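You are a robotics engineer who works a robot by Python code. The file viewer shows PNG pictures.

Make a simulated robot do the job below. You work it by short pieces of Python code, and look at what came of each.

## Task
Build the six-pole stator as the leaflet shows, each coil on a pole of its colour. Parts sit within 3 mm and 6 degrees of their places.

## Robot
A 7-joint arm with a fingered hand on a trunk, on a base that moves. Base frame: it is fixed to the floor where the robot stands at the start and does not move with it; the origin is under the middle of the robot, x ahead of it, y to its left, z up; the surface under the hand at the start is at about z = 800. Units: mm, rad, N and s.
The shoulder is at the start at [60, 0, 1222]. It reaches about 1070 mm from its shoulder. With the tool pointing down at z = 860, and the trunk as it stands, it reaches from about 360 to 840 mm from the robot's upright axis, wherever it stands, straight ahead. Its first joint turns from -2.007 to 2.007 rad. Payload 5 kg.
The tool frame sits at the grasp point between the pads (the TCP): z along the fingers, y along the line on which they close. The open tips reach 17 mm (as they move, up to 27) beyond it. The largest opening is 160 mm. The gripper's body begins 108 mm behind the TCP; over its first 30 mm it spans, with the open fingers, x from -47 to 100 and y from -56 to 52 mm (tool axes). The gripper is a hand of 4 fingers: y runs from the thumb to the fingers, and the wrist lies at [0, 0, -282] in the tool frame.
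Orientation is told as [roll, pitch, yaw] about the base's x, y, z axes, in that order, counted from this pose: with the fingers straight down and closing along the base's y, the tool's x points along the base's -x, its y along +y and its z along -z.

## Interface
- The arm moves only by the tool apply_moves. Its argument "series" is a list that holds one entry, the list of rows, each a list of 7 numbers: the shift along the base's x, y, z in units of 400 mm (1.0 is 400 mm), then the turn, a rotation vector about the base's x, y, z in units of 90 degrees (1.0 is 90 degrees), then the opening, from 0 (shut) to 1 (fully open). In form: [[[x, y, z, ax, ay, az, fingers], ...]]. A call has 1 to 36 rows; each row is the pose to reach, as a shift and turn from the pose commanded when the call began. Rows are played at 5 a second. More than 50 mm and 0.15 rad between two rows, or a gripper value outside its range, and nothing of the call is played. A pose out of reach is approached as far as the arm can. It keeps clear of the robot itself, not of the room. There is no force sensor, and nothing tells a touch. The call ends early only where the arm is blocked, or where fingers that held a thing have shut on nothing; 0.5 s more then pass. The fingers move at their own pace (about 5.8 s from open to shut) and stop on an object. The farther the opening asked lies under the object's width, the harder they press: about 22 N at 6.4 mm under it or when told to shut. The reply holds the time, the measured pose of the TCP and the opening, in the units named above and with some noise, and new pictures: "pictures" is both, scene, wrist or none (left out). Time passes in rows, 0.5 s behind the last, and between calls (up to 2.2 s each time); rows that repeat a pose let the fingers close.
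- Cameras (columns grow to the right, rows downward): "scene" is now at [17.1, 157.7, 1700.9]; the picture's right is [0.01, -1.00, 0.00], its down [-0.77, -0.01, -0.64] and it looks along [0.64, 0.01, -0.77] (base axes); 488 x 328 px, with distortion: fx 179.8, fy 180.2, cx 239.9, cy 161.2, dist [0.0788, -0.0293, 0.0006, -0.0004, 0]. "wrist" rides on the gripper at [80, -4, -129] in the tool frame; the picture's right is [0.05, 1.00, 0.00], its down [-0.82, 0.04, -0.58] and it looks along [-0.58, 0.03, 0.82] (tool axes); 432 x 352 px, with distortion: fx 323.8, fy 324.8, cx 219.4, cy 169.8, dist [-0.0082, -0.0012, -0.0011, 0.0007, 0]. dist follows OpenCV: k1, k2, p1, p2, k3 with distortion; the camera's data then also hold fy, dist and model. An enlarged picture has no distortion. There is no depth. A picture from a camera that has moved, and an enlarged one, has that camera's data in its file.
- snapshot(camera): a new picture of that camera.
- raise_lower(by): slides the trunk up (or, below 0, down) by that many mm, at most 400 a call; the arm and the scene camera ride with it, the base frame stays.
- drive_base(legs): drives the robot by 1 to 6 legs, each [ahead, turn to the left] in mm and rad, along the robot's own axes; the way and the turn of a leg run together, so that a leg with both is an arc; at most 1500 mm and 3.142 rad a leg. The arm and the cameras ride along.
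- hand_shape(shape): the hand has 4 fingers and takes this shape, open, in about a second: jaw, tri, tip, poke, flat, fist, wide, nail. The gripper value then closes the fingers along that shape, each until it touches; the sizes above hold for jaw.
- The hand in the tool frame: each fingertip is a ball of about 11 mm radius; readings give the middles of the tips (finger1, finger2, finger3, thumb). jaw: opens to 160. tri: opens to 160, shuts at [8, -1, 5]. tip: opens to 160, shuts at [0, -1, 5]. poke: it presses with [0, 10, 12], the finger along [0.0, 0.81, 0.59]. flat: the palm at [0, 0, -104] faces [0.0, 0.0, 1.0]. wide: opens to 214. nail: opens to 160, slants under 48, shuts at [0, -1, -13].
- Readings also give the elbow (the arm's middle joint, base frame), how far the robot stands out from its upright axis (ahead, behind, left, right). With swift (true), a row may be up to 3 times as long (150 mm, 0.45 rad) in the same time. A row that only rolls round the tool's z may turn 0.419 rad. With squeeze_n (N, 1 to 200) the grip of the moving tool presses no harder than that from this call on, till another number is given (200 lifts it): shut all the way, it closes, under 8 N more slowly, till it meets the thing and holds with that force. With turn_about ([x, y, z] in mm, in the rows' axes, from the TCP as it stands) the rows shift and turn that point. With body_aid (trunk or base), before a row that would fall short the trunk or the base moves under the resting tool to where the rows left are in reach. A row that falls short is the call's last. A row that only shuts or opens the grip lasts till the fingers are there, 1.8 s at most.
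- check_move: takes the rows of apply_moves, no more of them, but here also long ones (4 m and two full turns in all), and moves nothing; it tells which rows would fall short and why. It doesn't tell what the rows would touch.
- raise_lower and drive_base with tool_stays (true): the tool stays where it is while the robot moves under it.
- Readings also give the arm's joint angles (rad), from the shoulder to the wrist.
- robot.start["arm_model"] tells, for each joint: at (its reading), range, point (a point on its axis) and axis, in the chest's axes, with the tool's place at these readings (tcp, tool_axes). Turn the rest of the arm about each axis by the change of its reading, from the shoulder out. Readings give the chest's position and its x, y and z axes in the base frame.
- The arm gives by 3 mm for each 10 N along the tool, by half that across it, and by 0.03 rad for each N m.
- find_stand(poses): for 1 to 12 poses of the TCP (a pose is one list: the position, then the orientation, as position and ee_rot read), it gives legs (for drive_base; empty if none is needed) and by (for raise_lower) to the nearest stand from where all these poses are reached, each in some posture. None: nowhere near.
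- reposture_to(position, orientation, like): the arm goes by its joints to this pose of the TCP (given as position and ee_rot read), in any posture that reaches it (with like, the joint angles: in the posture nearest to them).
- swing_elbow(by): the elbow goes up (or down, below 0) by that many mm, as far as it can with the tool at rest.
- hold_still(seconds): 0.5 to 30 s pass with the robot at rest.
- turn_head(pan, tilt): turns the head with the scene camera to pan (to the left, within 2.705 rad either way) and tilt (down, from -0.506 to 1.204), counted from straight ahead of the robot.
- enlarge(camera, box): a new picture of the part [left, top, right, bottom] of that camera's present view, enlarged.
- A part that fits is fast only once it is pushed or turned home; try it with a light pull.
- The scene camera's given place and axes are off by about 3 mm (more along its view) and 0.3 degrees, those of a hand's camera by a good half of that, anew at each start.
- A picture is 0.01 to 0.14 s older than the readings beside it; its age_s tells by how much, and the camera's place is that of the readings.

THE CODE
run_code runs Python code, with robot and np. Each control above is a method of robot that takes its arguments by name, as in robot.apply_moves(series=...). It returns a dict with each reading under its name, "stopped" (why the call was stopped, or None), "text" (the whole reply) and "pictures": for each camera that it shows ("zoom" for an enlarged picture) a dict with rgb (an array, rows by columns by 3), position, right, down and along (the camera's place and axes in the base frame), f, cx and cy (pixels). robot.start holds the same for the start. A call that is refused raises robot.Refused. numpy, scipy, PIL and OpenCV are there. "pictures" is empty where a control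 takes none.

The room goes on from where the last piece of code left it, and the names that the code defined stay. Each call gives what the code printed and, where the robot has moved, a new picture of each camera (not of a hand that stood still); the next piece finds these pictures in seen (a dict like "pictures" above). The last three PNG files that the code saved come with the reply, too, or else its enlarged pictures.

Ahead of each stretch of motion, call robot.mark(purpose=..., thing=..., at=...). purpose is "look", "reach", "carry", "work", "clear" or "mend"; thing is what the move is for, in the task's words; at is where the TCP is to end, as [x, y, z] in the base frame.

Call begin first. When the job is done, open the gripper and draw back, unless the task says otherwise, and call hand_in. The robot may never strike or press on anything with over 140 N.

Request:
begin()

```text
The code runs in /workdir/runs/start0.
clock: 0.0
position: [583.1, 233.6, 1064.7]
ee_rot: [0.0, 0.0, 0.0]
finger_gap: 159.8
shape: jaw
fingertips: [[30.0, 90.0, 6.7], [0.4, 90.0, 7.3], [-30.4, 90.1, 7.2], [-0.3, -91.9, 3.8]]
joint angles: [-0.405, 0.524, 0.019, 1.651, -0.319, 1.133, -1.45]
elbow: [268.7, 91.6, 1535.5]
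trunk travel left (down, up): [-831.0, 159.0]
robot x, y, heading: [0.9, -1.4, -0.004]
stands out: [642.0, 302.0, 345.0, 345.0]
chest position: [0.7, -0.1, 1220.9]
chest axes: [[1.0, 0.0, -0.0001], [0.0, 1.0, -0.0001], [0.0001, 0.0001, 1.0]]
head pan, tilt: [0.012, 0.871]
at 0 s; pictures: scene, wrist
```

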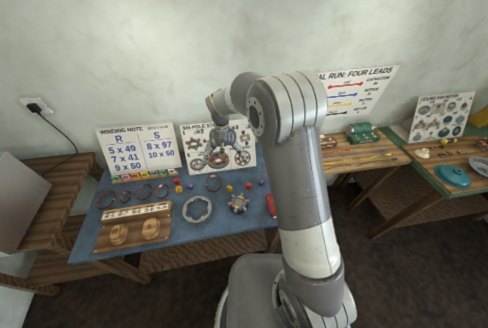

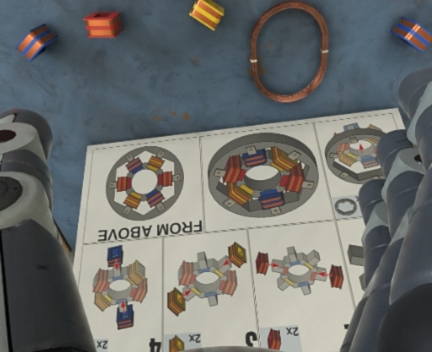

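```python
import json
print({k:v for k,v in robot.start.items() if k not in('pictures',)})
from PIL import Image
def save(p,name,scale=1):
    im=Image.fromarray(np.asarray(p['rgb']).astype('uint8'))
    if scale!=1: im=im.resize((int(im.width*scale),int(im.height*scale)),Image.LANCZOS)
    im.save(name)
r=robot.enlarge(camera='scene',box=[170,110,270,185]); z=r['pictures']['zoom']; print({k:v for k,v in z.items() if k!='rgb'},z['rgb'].shape)
save(z,'a.png')
r=robot.enlarge(camera='scene',box=[165,160,285,240]); z=r['pictures']['zoom']; save(z,'b.png')
r=robot.enlarge(camera='scene',box=[60,100,300,280]); z=r['pictures']['zoom']; save(z,'c.png')
```

```text
{'stopped': None, 'text': 'clock: 0.0\nposition: [583.1, 233.6, 1064.7]\nee_rot: [0.0, 0.0, 0.0]\nfinger_gap: 159.8\nshape: jaw\nfingertips: [[30.0, 90.0, 6.7], [0.4, 90.0, 7.3], [-30.4, 90.1, 7.2], [-0.3, -91.9, 3.8]]\njoint angles: [-0.405, 0.524, 0.019, 1.651, -0.319, 1.133, -1.45]\nelbow: [268.7, 91.6, 1535.5]\ntrunk travel left (down, up): [-831.0, 159.0]\nrobot x, y, heading: [0.9, -1.4, -0.004]\nstands out: [642.0, 302.0, 345.0, 345.0]\nchest position: [0.7, -0.1, 1220.9]\nchest axes: [[1.0, 0.0, -0.0001], [0.0, 1.0, -0.0001], [0.0001, 0.0001, 1.0]]\nhead pan, tilt: [0.012, 0.871]', 'clock': 0.0, 'position': [583.1, 233.6, 1064.7], 'ee_rot': [0.0, 0.0, 0.0], 'finger_gap': 159.8, 'shape': 'jaw', 'fingertips': [[30.0, 90.0, 6.7], [0.4, 90.0, 7.3], [-30.4, 90.1, 7.2], [-0.3, -91.9, 3.8]], 'joint angles': [-0.405, 0.524, 0.019, 1.651, -0.319, 1.133, -1.45], 'elbow': [268.7, 91.6, 1535.5], 'trunk travel left (down, up)': [-831.0, 159.0], 'robot x, y, heading': [0.9, -1.4, -0.004], 'stands out': [642.0, 302.0, 345.0, 345.0], 'chest position': [0.7, -0.1, 1220.9], 'chest axes': [[1.0, 0.0, -0.0001], [0.0, 1.0, -0.0001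], [0.0001, 0.0001, 1.0]], 'head pan, tilt': [0.012, 0.871], 'arm_model': {'at': [-0.40561, 0.52342, 0.01902, 1.65195, -0.3194, 1.13254, -1.44985], 'range': [[-1.95477, 1.95477], [-0.31416, 2.70526], [-2.56563, 2.56563], [0.03491, 2.56563], [-2.86234, 2.86234], [-2.86234, 2.86234], [-3.00197, 3.00197]], 'point': [[59.9, -0.2, -99.9], [59.9, -0.2, 0.1], [113.2, 22.7, 100.6], [268.7, 90.3, 315.4], [383.5, 142.3, 276.5], [583.6, 233.7, 124.6], [583.6, 233.8, 54.6]], 'axis': [[0.0001, 0.0001, -1.0], [-0.3946, 0.9188, 0.0001], [0.4592, 0.1971, 0.8662], [-0.4098, 0.9121, 0.0097], [0.7484, 0.3422, -0.5681], [-0.1044, 0.8597, -0.5], [0.0002, 0.0002, -1.0]], 'slides': [False, False, False, False, False, False, False], 'tcp': [583.6, 233.8, -157.1], 'tool_axes': [[-1.0, 0.0, -0.0002], [0.0, 1.0, 0.0002], [0.0002, 0.0002, -1.0]]}}
{'position': array([  17.1,  157.7, 1700.9]), 'right': array([ 1.190e-02, -9.999e-01,  1.000e-04]), 'down': array([-0.7652, -0.0092, -0.6437]), 'along': array([ 0.6437,  0.0075, -0.7652]), 'f': 790.8, 'cx': 329.8, 'cy': 223.3, 'age_s': 0.039} (327, 488, 3)
at 0 s; pictures: a.png, b.png, c.png
```

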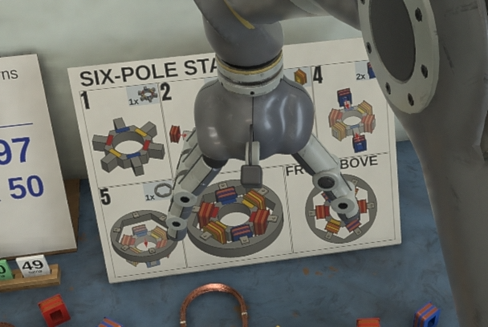

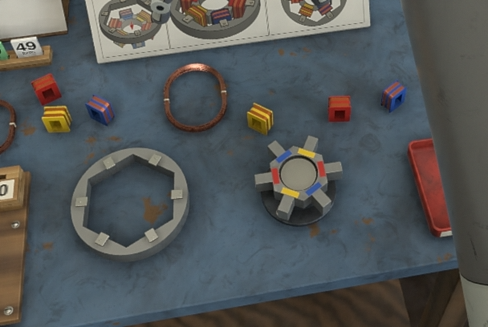

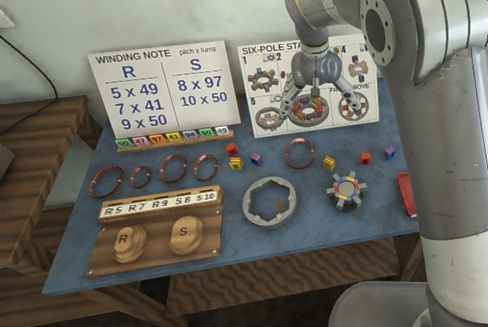

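```python
def zoom(cam,box,name=None,rot=False,scale=2):
    r=robot.enlarge(camera=cam,box=box); z=r['pictures']['zoom']
    if name:
        im=Image.fromarray(np.asarray(z['rgb']).astype('uint8'))
        if rot: im=im.rotate(180)
        im=im.resize((int(im.width*scale),int(im.height*scale)),Image.LANCZOS)
        im.save(name)
    return z
z=zoom('wrist',[70,200,260,352],'a.png',True)
z=zoom('wrist',[220,200,410,352],'b.png',True)
z=zoom('wrist',[190,90,410,260],'c.png',True)
```

```text
at 0 s; pictures: a.png, b.png, c.png
```

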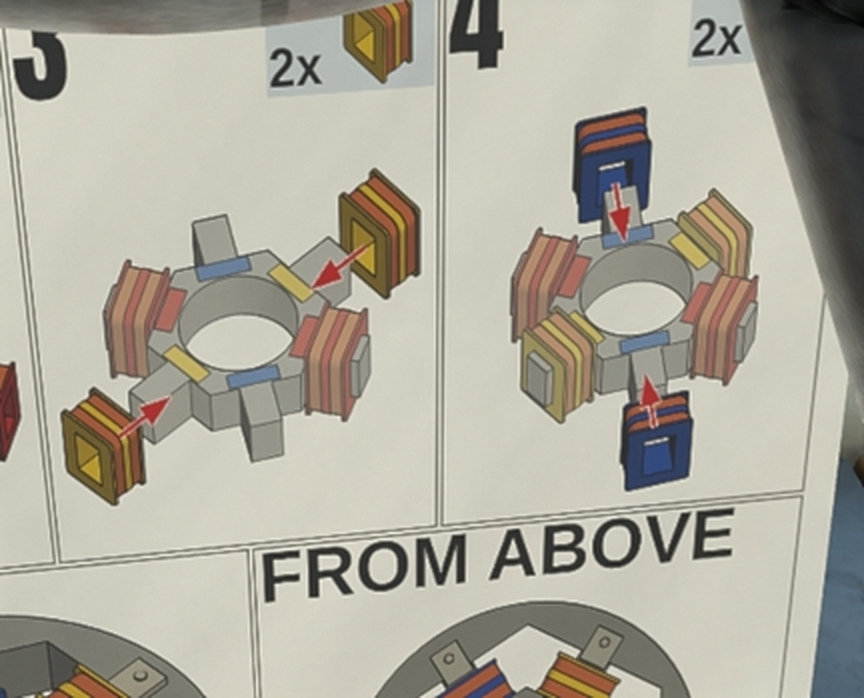

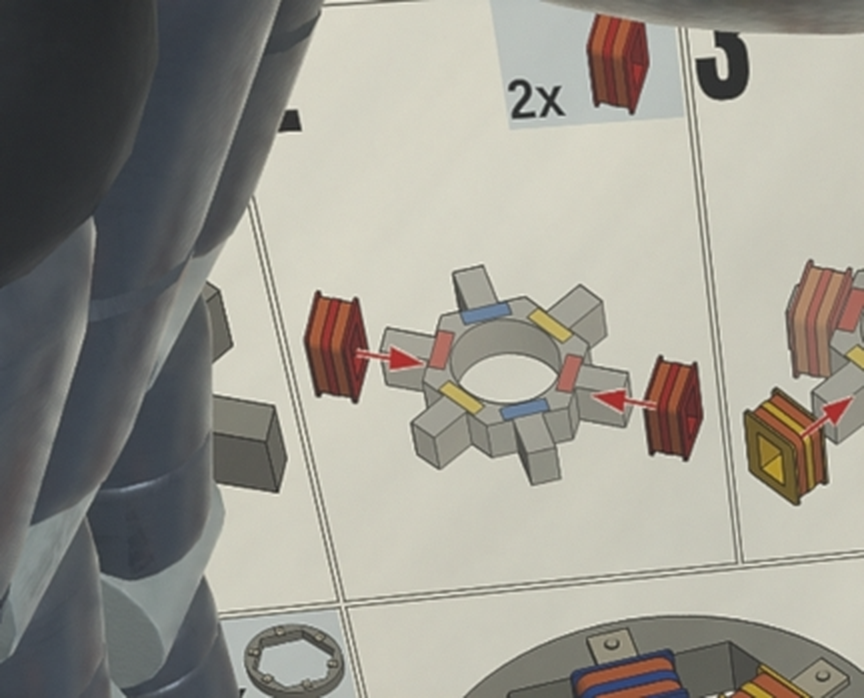

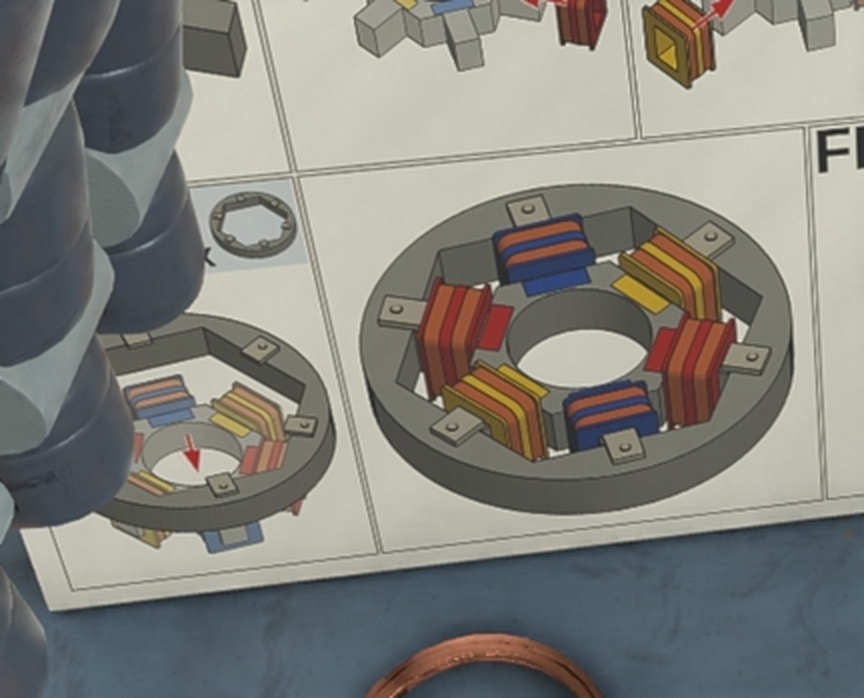

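```python
zs=zoom('scene',[218,187,258,219],'a.png')
zr=zoom('scene',[175,192,220,228],'b.png')
zl=zoom('scene',[175,118,225,178],'c.png')
```

```text
at 0 s; pictures: a.png, b.png, c.png
```

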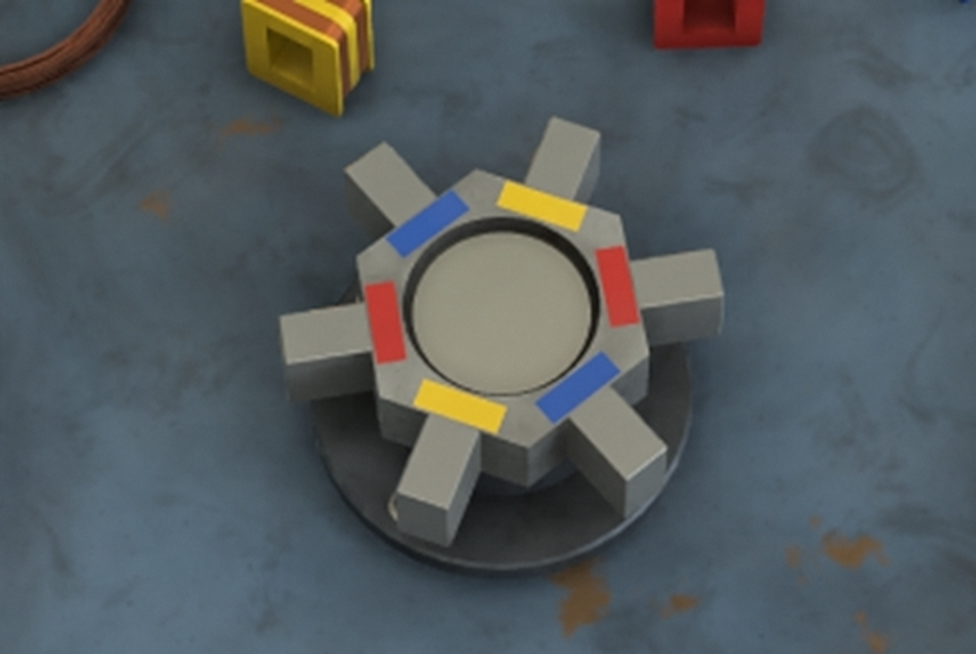

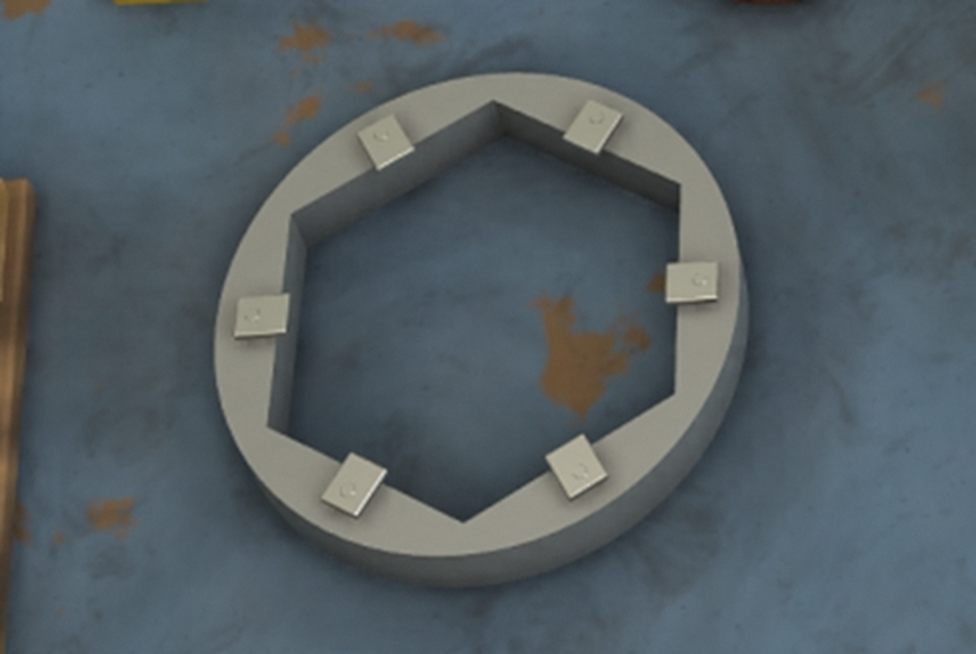

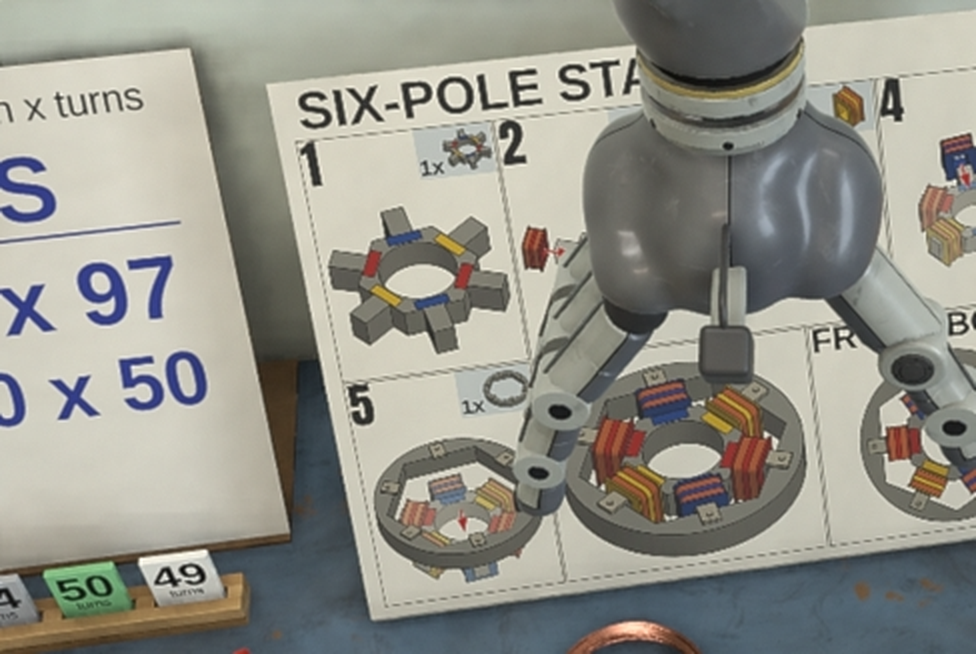

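```python
zc1=zoom('scene',[168,172,202,198],'a.png')
zc2=zoom('scene',[222,172,272,200],'b.png')
z=zoom('wrist',[80,130,210,245],'c.png',True)
```

```text
at 0 s; pictures: a.png, b.png, c.png
```

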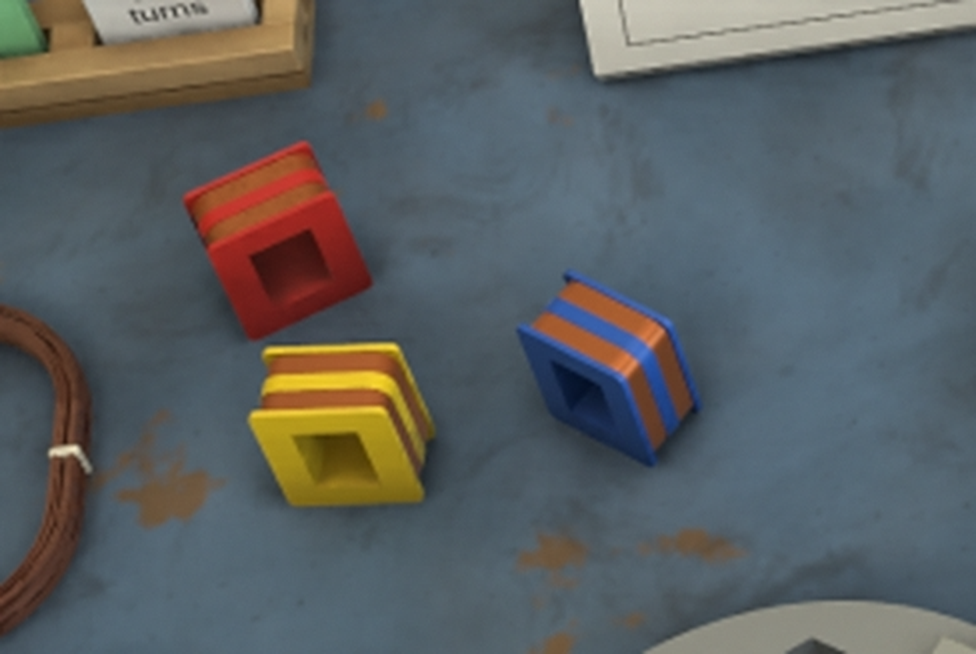

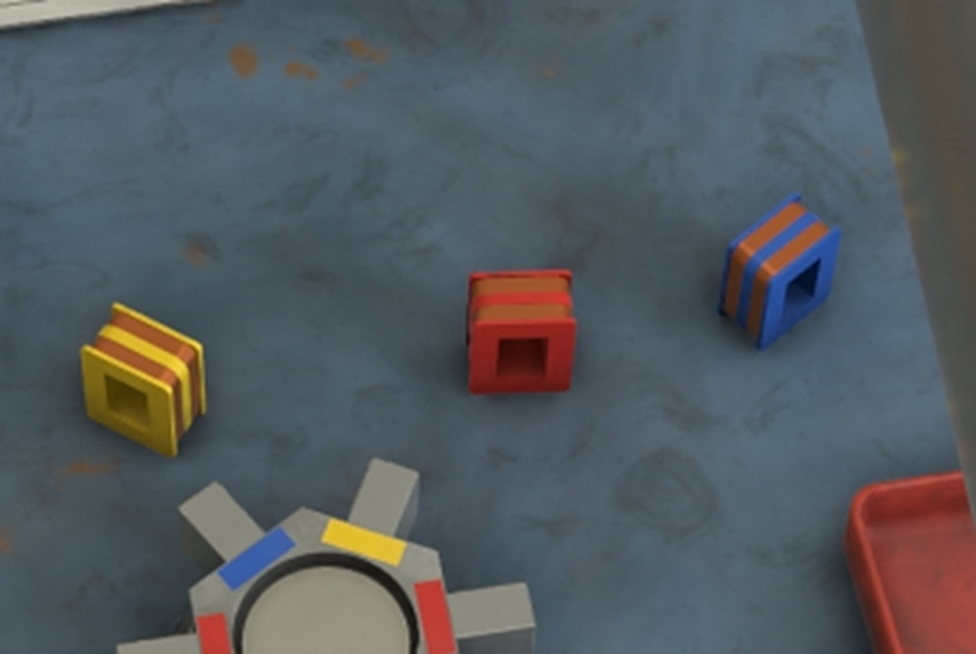

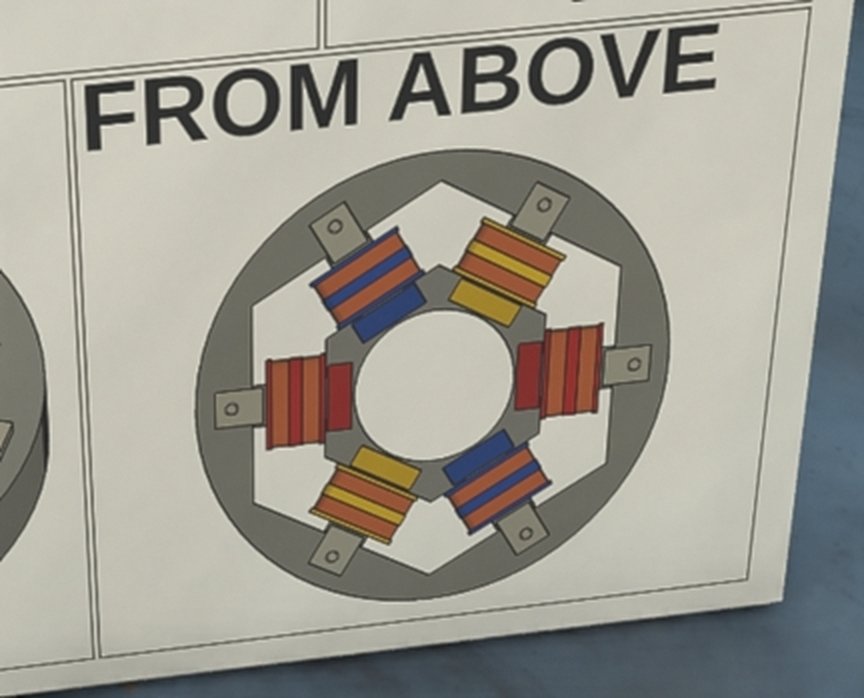

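```python
w1=zoom('wrist',[10,0,130,80],'a.png')
w2=zoom('wrist',[170,0,250,60],'b.png')
w3=zoom('wrist',[360,0,432,60],'c.png')
w0=robot.start['pictures']['wrist']; s0=robot.start['pictures']['scene']
for p in (w0,s0,w1,w2,w3,zc1,zc2,zs,zr): print({k:v for k,v in p.items() if k!='rgb'},p['rgb'].shape)
```

```text
{'position': array([ 503.2,  230.7, 1194.4]), 'right': array([-0.0521,  0.9987,  0.001 ]), 'down': array([0.815 , 0.0419, 0.578 ]), 'along': array([ 0.5771,  0.0309, -0.8161]), 'f': 323.8, 'cx': 219.4, 'cy': 169.8, 'fy': 324.8, 'dist': array([-0.0082, -0.0012, -0.0011,  0.0007,  0.    ]), 'model': 'radial', 'age_s': 0.035} (352, 432, 3)
{'position': array([  17.1,  157.7, 1700.9]), 'right': array([ 1.190e-02, -9.999e-01,  1.000e-04]), 'down': array([-0.7652, -0.0092, -0.6437]), 'along': array([ 0.6437,  0.0075, -0.7652]), 'f': 179.8, 'cx': 239.9, 'cy': 161.2, 'fy': 180.2, 'dist': array([ 0.0788, -0.0293,  0.0006, -0.0004,  0.    ]), 'model': 'radial', 'age_s': 0.039} (328, 488, 3)
{'position': array([ 503.2,  230.7, 1194.4]), 'right': array([-0.0521,  0.9987,  0.001 ]), 'down': array([0.815 , 0.0419, 0.578 ]), 'along': array([ 0.5771,  0.0309, -0.8161]), 'f': 1153.0, 'cx': 750.6, 'cy': 636.8, 'age_s': 0.035} (349, 432, 3)
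{'position': array([ 503.2,  230.7, 1194.4]), 'right': array([-0.0521,  0.9987,  0.001 ]), 'down': array([0.815 , 0.0419, 0.578 ]), 'along': array([ 0.5771,  0.0309, -0.8161]), 'f': 1745.9, 'cx': 267.1, 'cy': 926.4, 'age_s': 0.035} (349, 432, 3)
{'position': array([ 503.2,  230.7, 1194.4]), 'right': array([-0.0521,  0.9987,  0.001 ]), 'down': array([0.815 , 0.0419, 0.578 ]), 'along': array([ 0.5771,  0.0309, -0.8161]), 'f': 1876.9, 'cx': -810.1, 'cy': 984.0, 'age_s': 0.035} (349, 432, 3)
{'position': array([  17.1,  157.7, 1700.9]), 'right': array([ 1.190e-02, -9.999e-01,  1.000e-04]), 'down': array([-0.7652, -0.0092, -0.6437]), 'along': array([ 0.6437,  0.0075, -0.7652]), 'f': 2277.9, 'cx': 932.2, 'cy': -134.7, 'age_s': 0.039} (327, 488, 3)
{'position': array([  17.1,  157.7, 1700.9]), 'right': array([ 1.190e-02, -9.999e-01,  1.000e-04]), 'down': array([-0.7652, -0.0092, -0.6437]), 'along': array([ 0.6437,  0.0075, -0.7652]), 'f': 1756.9, 'cx': 174.8, 'cy': -77.1, 'age_s': 0.039} (327, 488, 3)
{'position': array([  17.1,  157.7, 1700.9]), 'right': array([ 1.190e-02, -9.999e-01,  1.000e-04]), 'down': array([-0.7652, -0.0092, -0.6437]), 'along': array([ 0.6437,  0.0075, -0.7652]), 'f': 1867.0, 'cx': 263.5, 'cy': -266.7, 'age_s': 0.039} (327, 488, 3)
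{'position': array([  17.1,  157.7, 1700.9]), 'right': array([ 1.190e-02, -9.999e-01,  1.000e-04]), 'down': array([-0.7652, -0.0092, -0.6437]), 'along': array([ 0.6437,  0.0075, -0.7652]), 'f': 1660.0, 'cx': 630.4, 'cy': -280.5, 'age_s': 0.039} (327, 488, 3)
at 0 s; pictures: a.png, b.png, c.png
```

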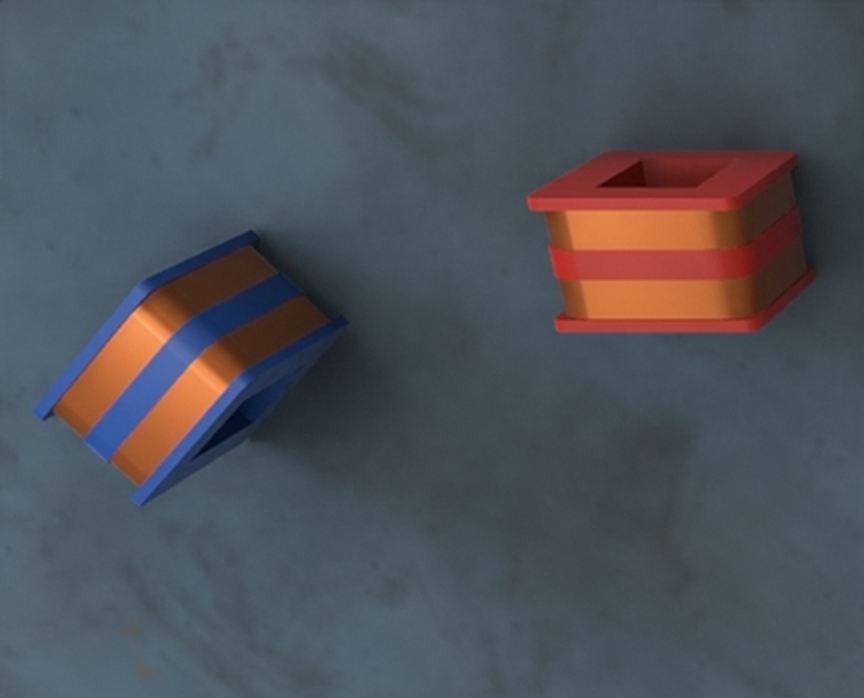

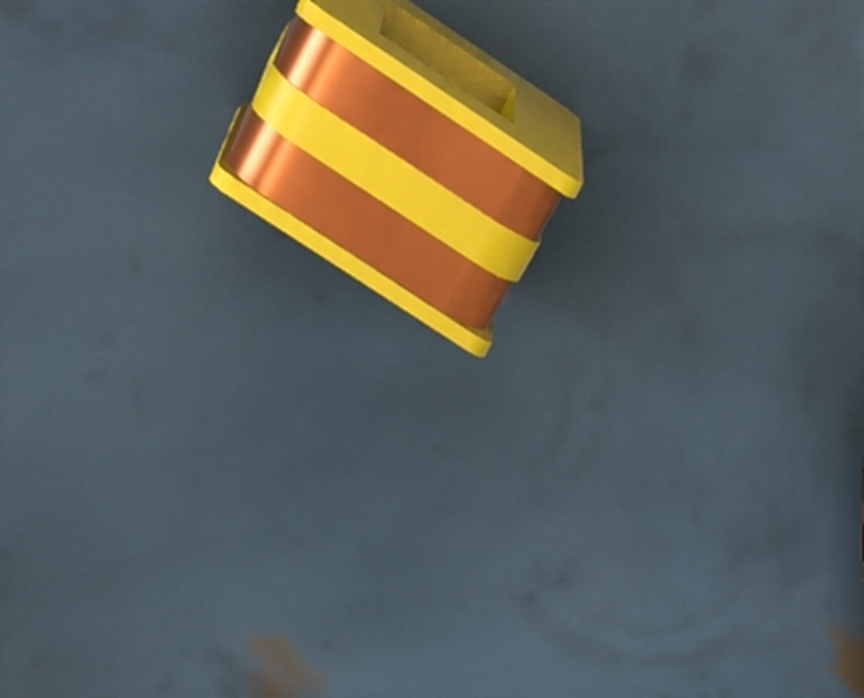

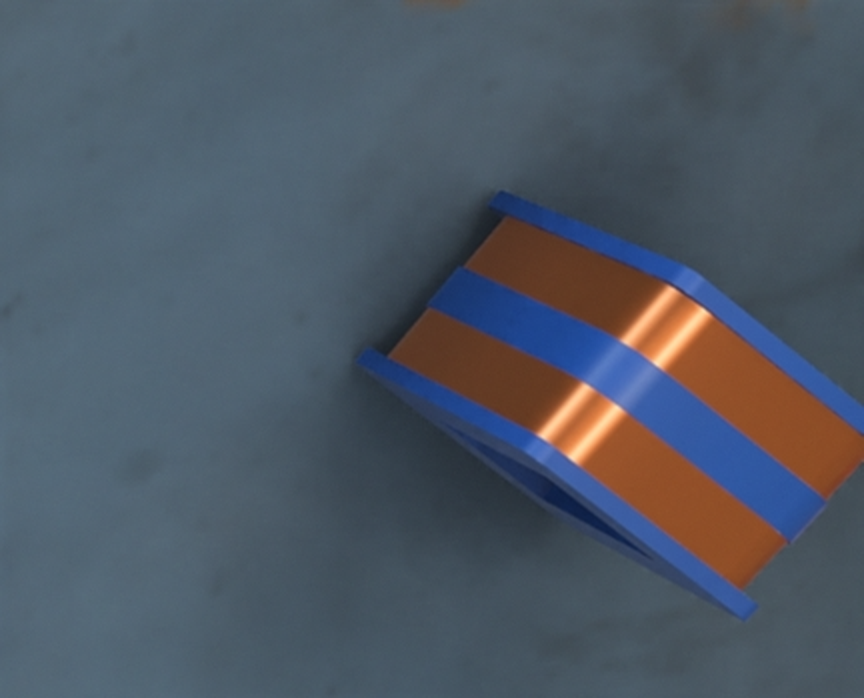

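```python
import cv2
from scipy.optimize import least_squares
from scipy.spatial.transform import Rotation as Rot
np.set_printoptions(precision=2,suppress=True,linewidth=160)
def camR(p):
    M=np.array([p['right'],p['down'],p['along']],float)
    U,S,Vt=np.linalg.svd(M); return U@Vt
def ray(p,u,v,s=1):
    # s: scale of the displayed picture
    u=(u+0.5)/s-0.5; v=(v+0.5)/s-0.5
    fy=p.get('fy',p['f'])
    if 'dist' in p and p['dist'] is not None:
        K=np.array([[p['f'],0,p['cx']],[0,fy,p['cy']],[0,0,1]])
        x,y=cv2.undistortPoints(np.array([[[u,v]]],float),K,np.array(p['dist'],float))[0,0]
    else: x=(u-p['cx'])/p['f']; y=(v-p['cy'])/fy
    d=camR(p).T@np.array([x,y,1.]); return np.array(p['position'],float),d/np.linalg.norm(d)
def onz(p,u,v,z,s=2):
    o,d=ray(p,u,v,s); return o+d*(z-o[2])/d[2]
def proj(p,P,s=1):
    P=np.atleast_2d(np.array(P,float)); c=(P-p['position'])@camR(p).T
    fy=p.get('fy',p['f'])
    x=c[:,0]/c[:,2]; y=c[:,1]/c[:,2]
    if 'dist' in p and p['dist'] is not None:
        k1,k2,p1,p2,k3=p['dist']; r2=x*x+y*y; k=1+k1*r2+k2*r2**2+k3*r2**3
        x,y=x*k+2*p1*x*y+p2*(r2+2*x*x), y*k+p1*(r2+2*y*y)+2*p2*x*y
    uv=np.stack([p['f']*x+p['cx'],fy*y+p['cy']],1)
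    return (uv+0.5)*s-0.5
def tri(obs):
    A=np.zeros((3,3));b=np.zeros(3);rs=[]
    for p,u,v,s in obs:
        o,d=ray(p,u,v,s);M=np.eye(3)-np.outer(d,d);A+=M;b+=M@o;rs.append((M,o))
    X=np.linalg.solve(A,b); return X,[round(float(np.linalg.norm(M@(X-o))),2) for M,o in rs]
# red coil right: front face corners
print('red2 bottom left',tri([(zc2,470,393,2),(w1,798,152,2)]))
print('red2 bottom right',tri([(zc2,572,391,2),(w1,606,151,2)]))
print('red2 top left',tri([(zc2,471,322,2),(w1,735,197,2)]))
print('red2 top right',tri([(zc2,577,321,2),(w1,527,197,2)]))
print('red2 back top left',tri([(zc2,469,271,2),(w1,757,332,2)]))
print('red2 back top right',tri([(zc2,572,269,2),(w1,555,331,2)]))
print('hole tl',tri([(zc2,498,338,2),(w1,697,187,2)]))
print('hole tr',tri([(zc2,549,337,2),(w1,597,187,2)]))
print('hole bl',tri([(zc2,497,377,2),(w1,738,160,2)]))
print('hole br',tri([(zc2,547,376,2),(w1,642,160,2)]))
for z in (800,830,850,860,870):
    print(z,[onz(zs,u,v,z) for u,v in [(280,316),(284,361),(715,250),(722,294),(502,304)]])
print([onz(zr,u,v,820) for u,v in [(495,100),(681,184),(675,394),(464,522),(267,426),(291,215)]])
```

```text
red2 bottom left (array([574.21, 124.9 , 786.71]), [3.81, 3.81])
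red2 bottom right (array([575.25,  94.33, 787.39]), [3.91, 3.91])
red2 top left (array([573.28, 125.87, 827.88]), [3.71, 3.71])
red2 top right (array([574.82,  95.1 , 827.04]), [3.67, 3.67])
red2 back top left (array([592.17, 126.19, 826.35]), [3.86, 3.86])
red2 back top right (array([593.12,  95.94, 827.12]), [3.93, 3.93])
hole tl (array([573.97, 117.65, 818.4 ]), [3.79, 3.79])
hole tr (array([574.6 , 102.74, 818.51]), [3.81, 3.81])
hole bl (array([574.35, 117.38, 795.57]), [3.5, 3.5])
hole br (array([574.91, 102.43, 795.89]), [3.61, 3.61])
800 [array([480.54, 228.59, 800.  ]), array([467.6 , 226.83, 800.  ]), array([501.32, 113.07, 800.  ]), array([488.35, 111.48, 800.  ]), array([484.73, 169.9 , 800.  ])]
830 [array([465.11, 226.23, 830.  ]), array([452.6 , 224.53, 830.  ]), array([485.2 , 114.56, 830.  ]), array([472.66, 113.02, 830.  ]), array([469.16, 169.49, 830.  ])]
850 [array([454.82, 224.66, 850.  ]), array([442.6, 223. , 850. ]), array([474.45, 115.55, 850.  ]), array([462.2 , 114.04, 850.  ]), array([458.78, 169.22, 850.  ])]
860 [array([449.67, 223.87, 860.  ]), array([437.6 , 222.23, 860.  ]), array([469.08, 116.04, 860.  ]), array([456.97, 114.55, 860.  ]), array([453.59, 169.08, 860.  ])]
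870 [array([444.53, 223.08, 870.  ]), array([432.6 , 221.46, 870.  ]), array([463.7 , 116.54, 870.  ]), array([451.74, 115.07, 870.  ]), array([448.4 , 168.95, 870.  ])]
[array([499.01, 390.92, 820.  ]), array([472.28, 332.27, 820.  ]), array([407.89, 325.92, 820.  ]), array([370.61, 378.73, 820.  ]), array([397.22, 437.91, 820.  ]), array([461.07, 444.04, 820.  ])]
at 0 s; pictures: none, as the robot has not moved
```

```python
import time
def mosaic(cam,box,k):
    W,H=(432,352) if cam=='wrist' else (488,328)
    f0=323.8 if cam=='wrist' else 179.8
    tw,th=W/k,H/k
    nx=int(np.ceil((box[2]-box[0]-tw)/(tw*0.92)))+1; ny=int(np.ceil((box[3]-box[1]-th)/(th*0.92)))+1
    nx=max(nx,1);ny=max(ny,1)
    tiles=[]
    for y in np.linspace(box[1],max(box[1],box[3]-th),ny):
        for x in np.linspace(box[0],max(box[0],box[2]-tw),nx):
            x=min(x,W-tw); y=min(y,H-th)
            tiles.append(robot.enlarge(camera=cam,box=[int(round(x)),int(round(y)),int(round(x+tw)),int(round(y+th))])['pictures']['zoom'])
    f=f0*k
    x0=min(-t['cx']/t['f'] for t in tiles); x1=max((t['rgb'].shape[1]-1-t['cx'])/t['f'] for t in tiles)
    y0=min(-t['cy']/t['f'] for t in tiles); y1=max((t['rgb'].shape[0]-1-t['cy'])/t['f'] for t in tiles)
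    w=int((x1-x0)*f)+1;h=int((y1-y0)*f)+1; cx=-x0*f; cy=-y0*f
    acc=np.zeros((h,w,3),np.float32);ws=np.zeros((h,w),np.float32)
    for t in tiles:
        s=f/t['f'];M=np.array([[s,0,cx-s*t['cx']],[0,s,cy-s*t['cy']]])
        hh,ww=t['rgb'].shape[:2]
        m=np.minimum.outer(np.minimum(np.arange(hh),np.arange(hh)[::-1]),np.minimum(np.arange(ww),np.arange(ww)[::-1])).clip(0,12).astype(np.float32)+0.01
        m=cv2.warpAffine(m,M,(w,h)); acc+=cv2.warpAffine(t['rgb'].astype(np.float32),M,(w,h),flags=cv2.INTER_CUBIC,borderMode=cv2.BORDER_REPLICATE)*m[...,None]; ws+=m
    out={k_:tiles[0][k_] for k_ in('position','right','down','along')}
    out.update(f=f,cx=cx,cy=cy,rgb=(acc/np.maximum(ws,1e-6)[...,None]).clip(0,255).astype('uint8'),cam=cam,n=len(tiles))
    return out
t=time.time()
W0=mosaic('wrist',[0,0,432,352],3); print(time.time()-t,W0['n'],W0['rgb'].shape)
t=time.time()
S0=mosaic('scene',[150,150,300,245],6); print(time.time()-t,S0['n'],S0['rgb'].shape)
save(W0,'a.png');save(S0,'b.png')
for nm,p,pts in [('red1',zc1,[(250,339),(373,286)]),('yel1',zc1,[(289,506),(425,501)]),('blu1',zc1,[(554,417),(654,465)]),('yel2',zc2,[(86,415),(175,457)]),('red2',zc2,[(470,393),(572,391)]),('blu2',zc2,[(761,350),(829,299)])]:
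    a,b=[onz(p,u,v,797) for u,v in pts]; d=(b-a);n=np.array([-d[1],d[0],0])/np.linalg.norm(d)
    print(nm,(a+b)/2+n*9.7,np.degrees(np.arctan2(n[1],n[0])),np.linalg.norm(d))
```

```text
8.187527179718018 16 (1061, 1308, 3)
2.4769837856292725 4 (560, 896, 3)
red1 [603.59 533.02 797.  ] 30.471999716763587 29.477711492649927
yel1 [554.   506.52 797.  ] 3.1152156926441896 30.607535669293934
blu1 [570.07 448.86 797.  ] -26.09589932571472 28.210408142566617
yel2 [558.33 224.22 797.  ] -27.189445868670912 30.30146983404248
red2 [575.72 113.61 797.  ] 1.9831498520303104 30.35596961283427
blu2 [598.03  36.36 797.  ] 40.05513908842016 28.436923517650538
at 0 s; pictures: a.png, b.png
```

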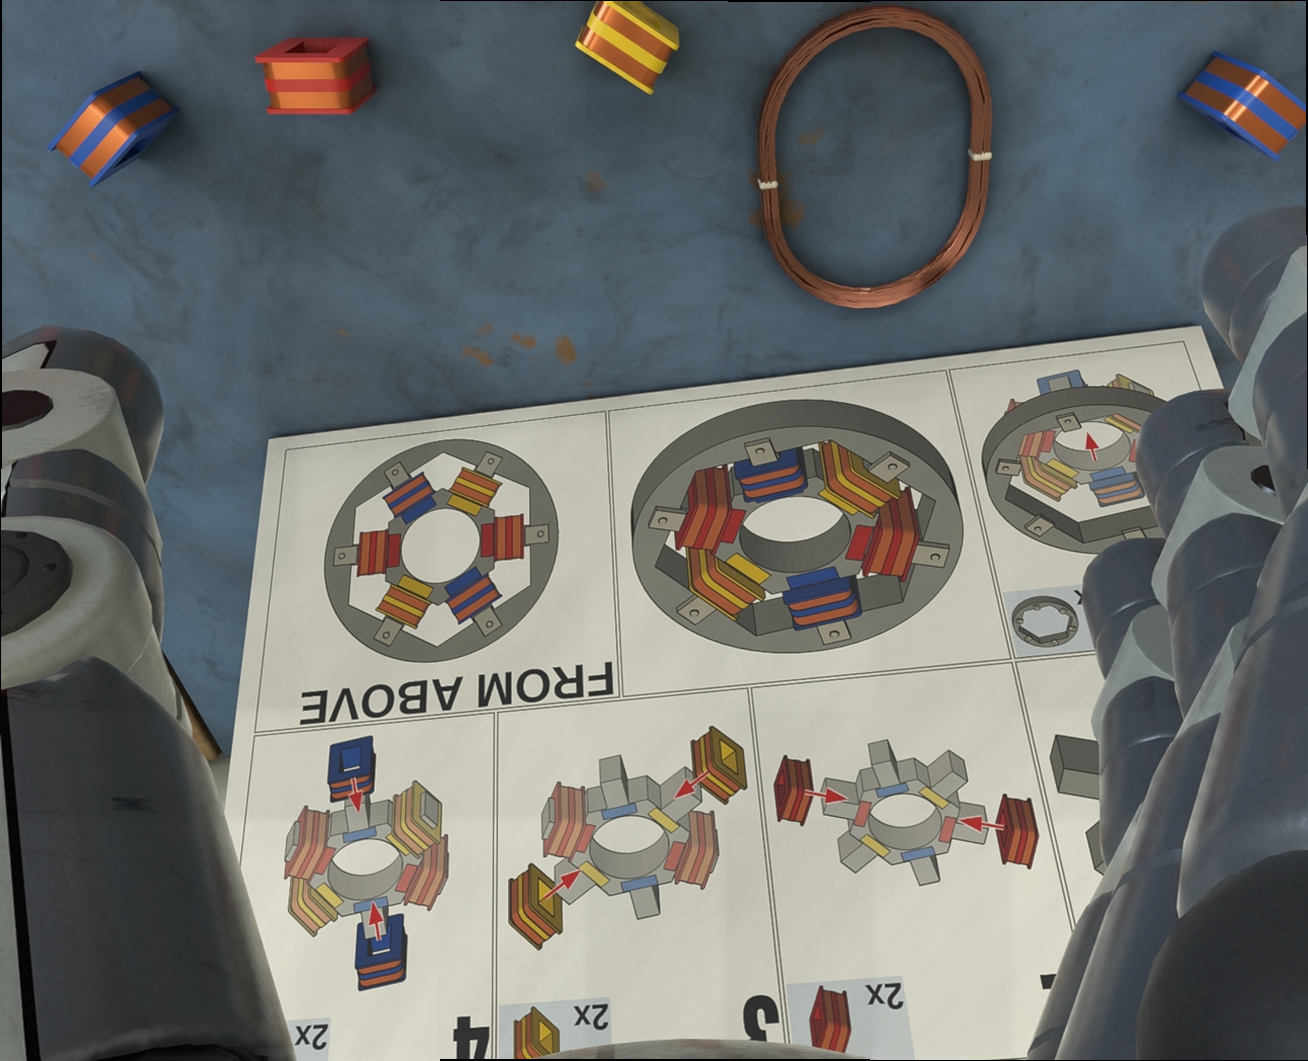

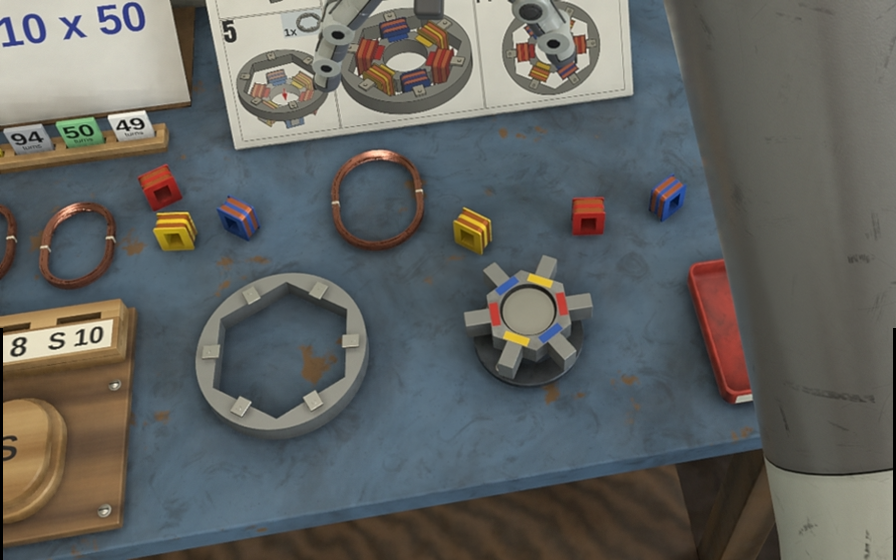

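```python
cmd={'p':np.array([583.4,233.7,1064.4]),'R':Rot.identity(),'g':160.0,'yaw':0.0}
LOG=[]
def Rz(d): return Rot.from_euler('z',d,degrees=True)
def dirv(d): return np.array([np.cos(np.radians(d)),np.sin(np.radians(d)),0.])
GMAX=160.
def mkrows(poses):
    rows=[]
    for p,R,g in poses:
        if not isinstance(R,Rot): R=Rz(R)
        rv=(R*cmd['R'].inv()).as_rotvec()
        rows.append([float(x) for x in (*((np.array(p)-cmd['p'])/400),*(rv/(np.pi/2)),np.clip(g/GMAX,0,1))])
    return rows
def chk(poses):
    r=robot.check_move(series=[mkrows(poses)]); return r['text']
C=np.array([456,169,0.])
print(chk([([576,114,900],2,60),([576,114,825],2,60),([576,114,900],2,60),(C+dirv(-80)*80+[0,0,850],-80,60),([500,300,920],-20,60),([603,533,900],30,60),([603,533,825],30,60),([603,533,900],30,60),(C+dirv(100)*80+[0,0,850],100,60),(C+dirv(100)*43+[0,0,850],100,60)]))
for th in (-20,160,40,-140):
    for ps in (th,th-180 if th>0 else th+180):
        print(th,ps,chk([([520,200,950],ps/2,60),(C+dirv(th)*80+[0,0,850],ps,60),(C+dirv(th)*43+[0,0,850],ps,60)]))
```

```text
every row is in reach
fingertips at the last pose, as now bent (base frame): [[365.0, 166.0, 843.0], [360.0, 196.0, 843.0], [355.0, 225.0, 843.0], [539.0, 228.0, 846.0]]
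-20 -20 every row is in reach
fingertips at the last pose, as now bent (base frame): [[499.0, 249.0, 843.0], [527.0, 239.0, 843.0], [556.0, 229.0, 843.0], [465.0, 68.0, 846.0]]
-20 160 would fall short: row 2, 3 (row 2: joint 7 at its end (1 is at the shoulder); short by 35.0 mm and 0.419 rad; another posture of the arm reaches the last pose; with body_aid the robot looks for a place from which the rows are in reach)
fingertips at the last pose, as now bent (base frame): [[494.0, 60.0, 843.0], [466.0, 70.0, 843.0], [438.0, 80.0, 843.0], [528.0, 241.0, 846.0]]
160 160 every row is in reach
fingertips at the last pose, as now bent (base frame): [[413.0, 89.0, 843.0], [385.0, 99.0, 843.0], [357.0, 110.0, 843.0], [447.0, 270.0, 846.0]]
160 -20 every row is in reach
fingertips at the last pose, as now bent (base frame): [[418.0, 279.0, 843.0], [447.0, 269.0, 843.0], [475.0, 258.0, 843.0], [384.0, 98.0, 846.0]]
40 40 every row is in reach
fingertips at the last pose, as now bent (base frame): [[408.0, 247.0, 843.0], [431.0, 266.0, 843.0], [454.0, 285.0, 843.0], [548.0, 126.0, 846.0]]
40 -140 every row is in reach
fingertips at the last pose, as now bent (base frame): [[570.0, 147.0, 843.0], [547.0, 128.0, 843.0], [524.0, 109.0, 843.0], [430.0, 267.0, 846.0]]
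-140 -140 every row is in reach
fingertips at the last pose, as now bent (base frame): [[504.0, 92.0, 843.0], [481.0, 73.0, 843.0], [458.0, 53.0, 843.0], [364.0, 212.0, 846.0]]
-140 40 every row is in reach
fingertips at the last pose, as now bent (base frame): [[343.0, 191.0, 843.0], [366.0, 211.0, 843.0], [389.0, 230.0, 843.0], [483.0, 71.0, 846.0]]
at 0 s; pictures: scene, wrist
```

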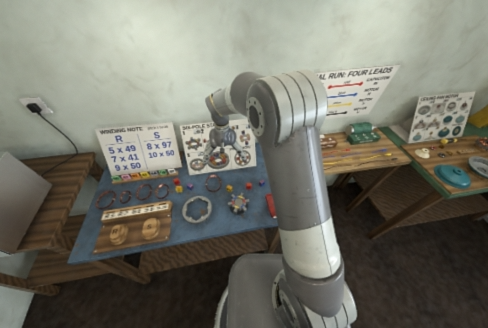

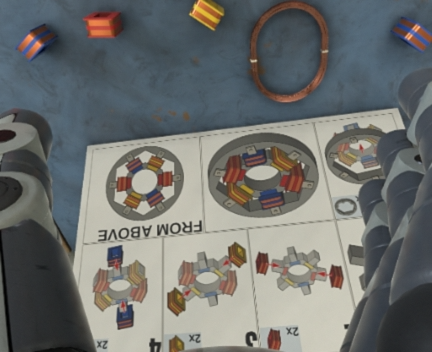

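```python
def path(wps,vmax=40.,wmax=0.135,nmin=2,blend=25.):
    """wps: list of (p,yaw_deg,g). Smooth rounded path from the commanded pose, eased at both ends."""
    pts=[np.r_[cmd['p'],cmd['yaw'],cmd['g']]]+[np.r_[np.array(p,float),y,g] for p,y,g in wps]
    pts=np.array(pts)
    cost=lambda d: np.maximum(np.maximum(np.linalg.norm(d[...,:3],axis=-1),np.radians(np.abs(d[...,3]))/wmax*vmax),1e-6)
    dense=[pts[0]]
    for i in range(1,len(pts)-1):
        a,b,c=pts[i-1],pts[i],pts[i+1]
        f1=min(0.5,blend/cost(b-a)); f2=min(0.5,blend/cost(c-b))
        s=b+(a-b)*f1; e=b+(c-b)*f2
        for t in np.linspace(0,1,12): dense.append((1-t)**2*s+2*t*(1-t)*b+t*t*e)
    dense.append(pts[-1]); dense=np.array(dense)
    S=np.r_[0,np.cumsum(cost(np.diff(dense,axis=0)))]; L=S[-1]
    n=nmin
    while True:
        i=np.arange(n); w=np.minimum(1,np.minimum((i+1)/2.5,(n-i)/3.2)); w=w/w.sum()*L
        if w.max()<=vmax: break
        n+=1
    s=np.cumsum(w); out=np.stack([np.interp(s,S,dense[:,k]) for k in range(5)],1)
    return [(o[:3],o[3],o[4]) for o in out]
def play(poses,pictures='none',quiet=False,**kw):
    assert len(poses)<=36,len(poses)
    if pictures!='none': kw['pictures']=pictures
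    r=robot.apply_moves(series=[mkrows(poses)],**kw)
    p,R,g=poses[-1]
    cmd['p']=np.array(p,float); cmd['g']=g
    if isinstance(R,Rot):
        y=R.as_euler('xyz',degrees=True)[2]; cmd['yaw']+=(y-cmd['yaw']+180)%360-180; cmd['R']=R
    else: cmd['yaw']=R; cmd['R']=Rz(R)
    LOG.append((dict(cmd),{k:v for k,v in r.items() if k not in('pictures','text')}))
    global last; last=r
    if not quiet:
        print('stopped',r['stopped'],'t',r['clock'],'cmd',cmd['p'],round(cmd['yaw'],2),'| pos',r['position'],'rot',np.degrees(r['ee_rot']),'gap',r['finger_gap'],'\n tips',r['fingertips'],'q',r['joint angles'])
    if r['stopped']: print(r['text'])
    return r
robot.mark(purpose='reach',thing='red coil',at=[576,114,828])
r=robot.hand_shape(shape='tip'); print(r['text'])
ps=path([([574,114,900],2,62)],nmin=12)
ps=[(p,y,62) for p,y,g in ps]
print(len(ps)); r=play(ps)
```

```text
clock: 0.9
position: [583.1, 233.6, 1064.7]
ee_rot: [0.0, 0.0, 0.0]
finger_gap: 159.8
shape: tip
fingertips: [[30.3, 123.3, -13.7], [0.4, 90.0, 7.3], [-30.7, 123.8, -14.5], [-0.3, -92.9, 3.7]]
joint angles: [-0.405, 0.524, 0.019, 1.653, -0.319, 1.133, -1.45]
elbow: [272.8, 92.0, 1535.4]
trunk travel left (down, up): [-831.0, 159.0]
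robot x, y, heading: [0.9, -1.4, -0.004]
stands out: [642.0, 302.0, 373.0, 345.0]
chest position: [0.7, -0.1, 1220.9]
chest axes: [[1.0, 0.0, -0.0001], [0.0, 1.0, -0.0001], [0.0001, 0.0001, 1.0]]
head pan, tilt: [0.012, 0.871]
12
stopped None t 3.7 cmd [574. 114. 900.] 2.0 | pos [574.7, 114.6, 899.0] rot [0.   0.11 2.01] gap 62.1 
 tips [[30.3, 123.3, -13.7], [0.5, 40.9, 5.7], [-30.7, 123.8, -14.5], [0.2, -42.3, 4.4]] q [-0.19, 0.709, 0.035, 1.864, -0.211, 0.663, -1.525]
at 4 s; pictures: scene, wrist
```

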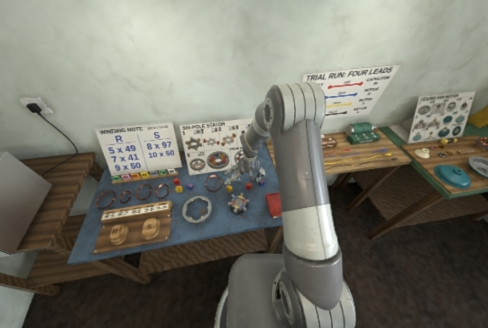

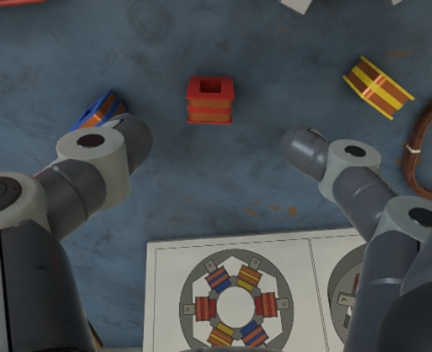

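```python
W1=mosaic('wrist',[0,0,432,352],3); save(W1,'a.png')
W1c=zoom('wrist',[174,70,246,129],'b.png')
z=zoom('scene',[210,130,290,200],'c.png')
print(last['text']); print({k:v for k,v in W1c.items() if k!='rgb'}); print({k:v for k,v in z.items() if k!='rgb'})
```

```text
clock: 3.7
position: [574.7, 114.6, 899.0]
ee_rot: [0.0, 0.002, 0.035]
finger_gap: 62.1
shape: tip
fingertips: [[30.3, 123.3, -13.7], [0.5, 40.9, 5.7], [-30.7, 123.8, -14.5], [0.2, -42.3, 4.4]]
joint angles: [-0.19, 0.709, 0.035, 1.864, -0.211, 0.663, -1.525]
elbow: [336.1, 55.8, 1489.3]
joints allow a turn about the tool's z of: [5.934, -1.92]
trunk travel left (down, up): [-831.0, 159.0]
robot x, y, heading: [0.9, -1.4, -0.004]
stands out: [635.0, 302.0, 345.0, 345.0]
chest position: [0.8, -0.2, 1221.0]
chest axes: [[1.0, 0.0, -0.0002], [0.0, 1.0, -0.0001], [0.0002, 0.0001, 1.0]]
head pan, tilt: [0.012, 0.871]
{'position': array([ 493.4,  109.1, 1027.3]), 'right': array([-0.09,  1.  ,  0.  ]), 'down': array([0.81, 0.07, 0.58]), 'along': array([ 0.57,  0.05, -0.82]), 'f': 1925.4, 'cx': 271.9, 'cy': 591.3, 'age_s': 0.052}
{'position': array([  17.3,  157.6, 1700.9]), 'right': array([ 0.01, -1.  ,  0.  ]), 'down': array([-0.77, -0.01, -0.64]), 'along': array([ 0.64,  0.01, -0.77]), 'f': 846.0, 'cx': 197.0, 'cy': 145.9, 'age_s': 0.056}
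at 4 s; pictures: a.png, b.png, c.png
```

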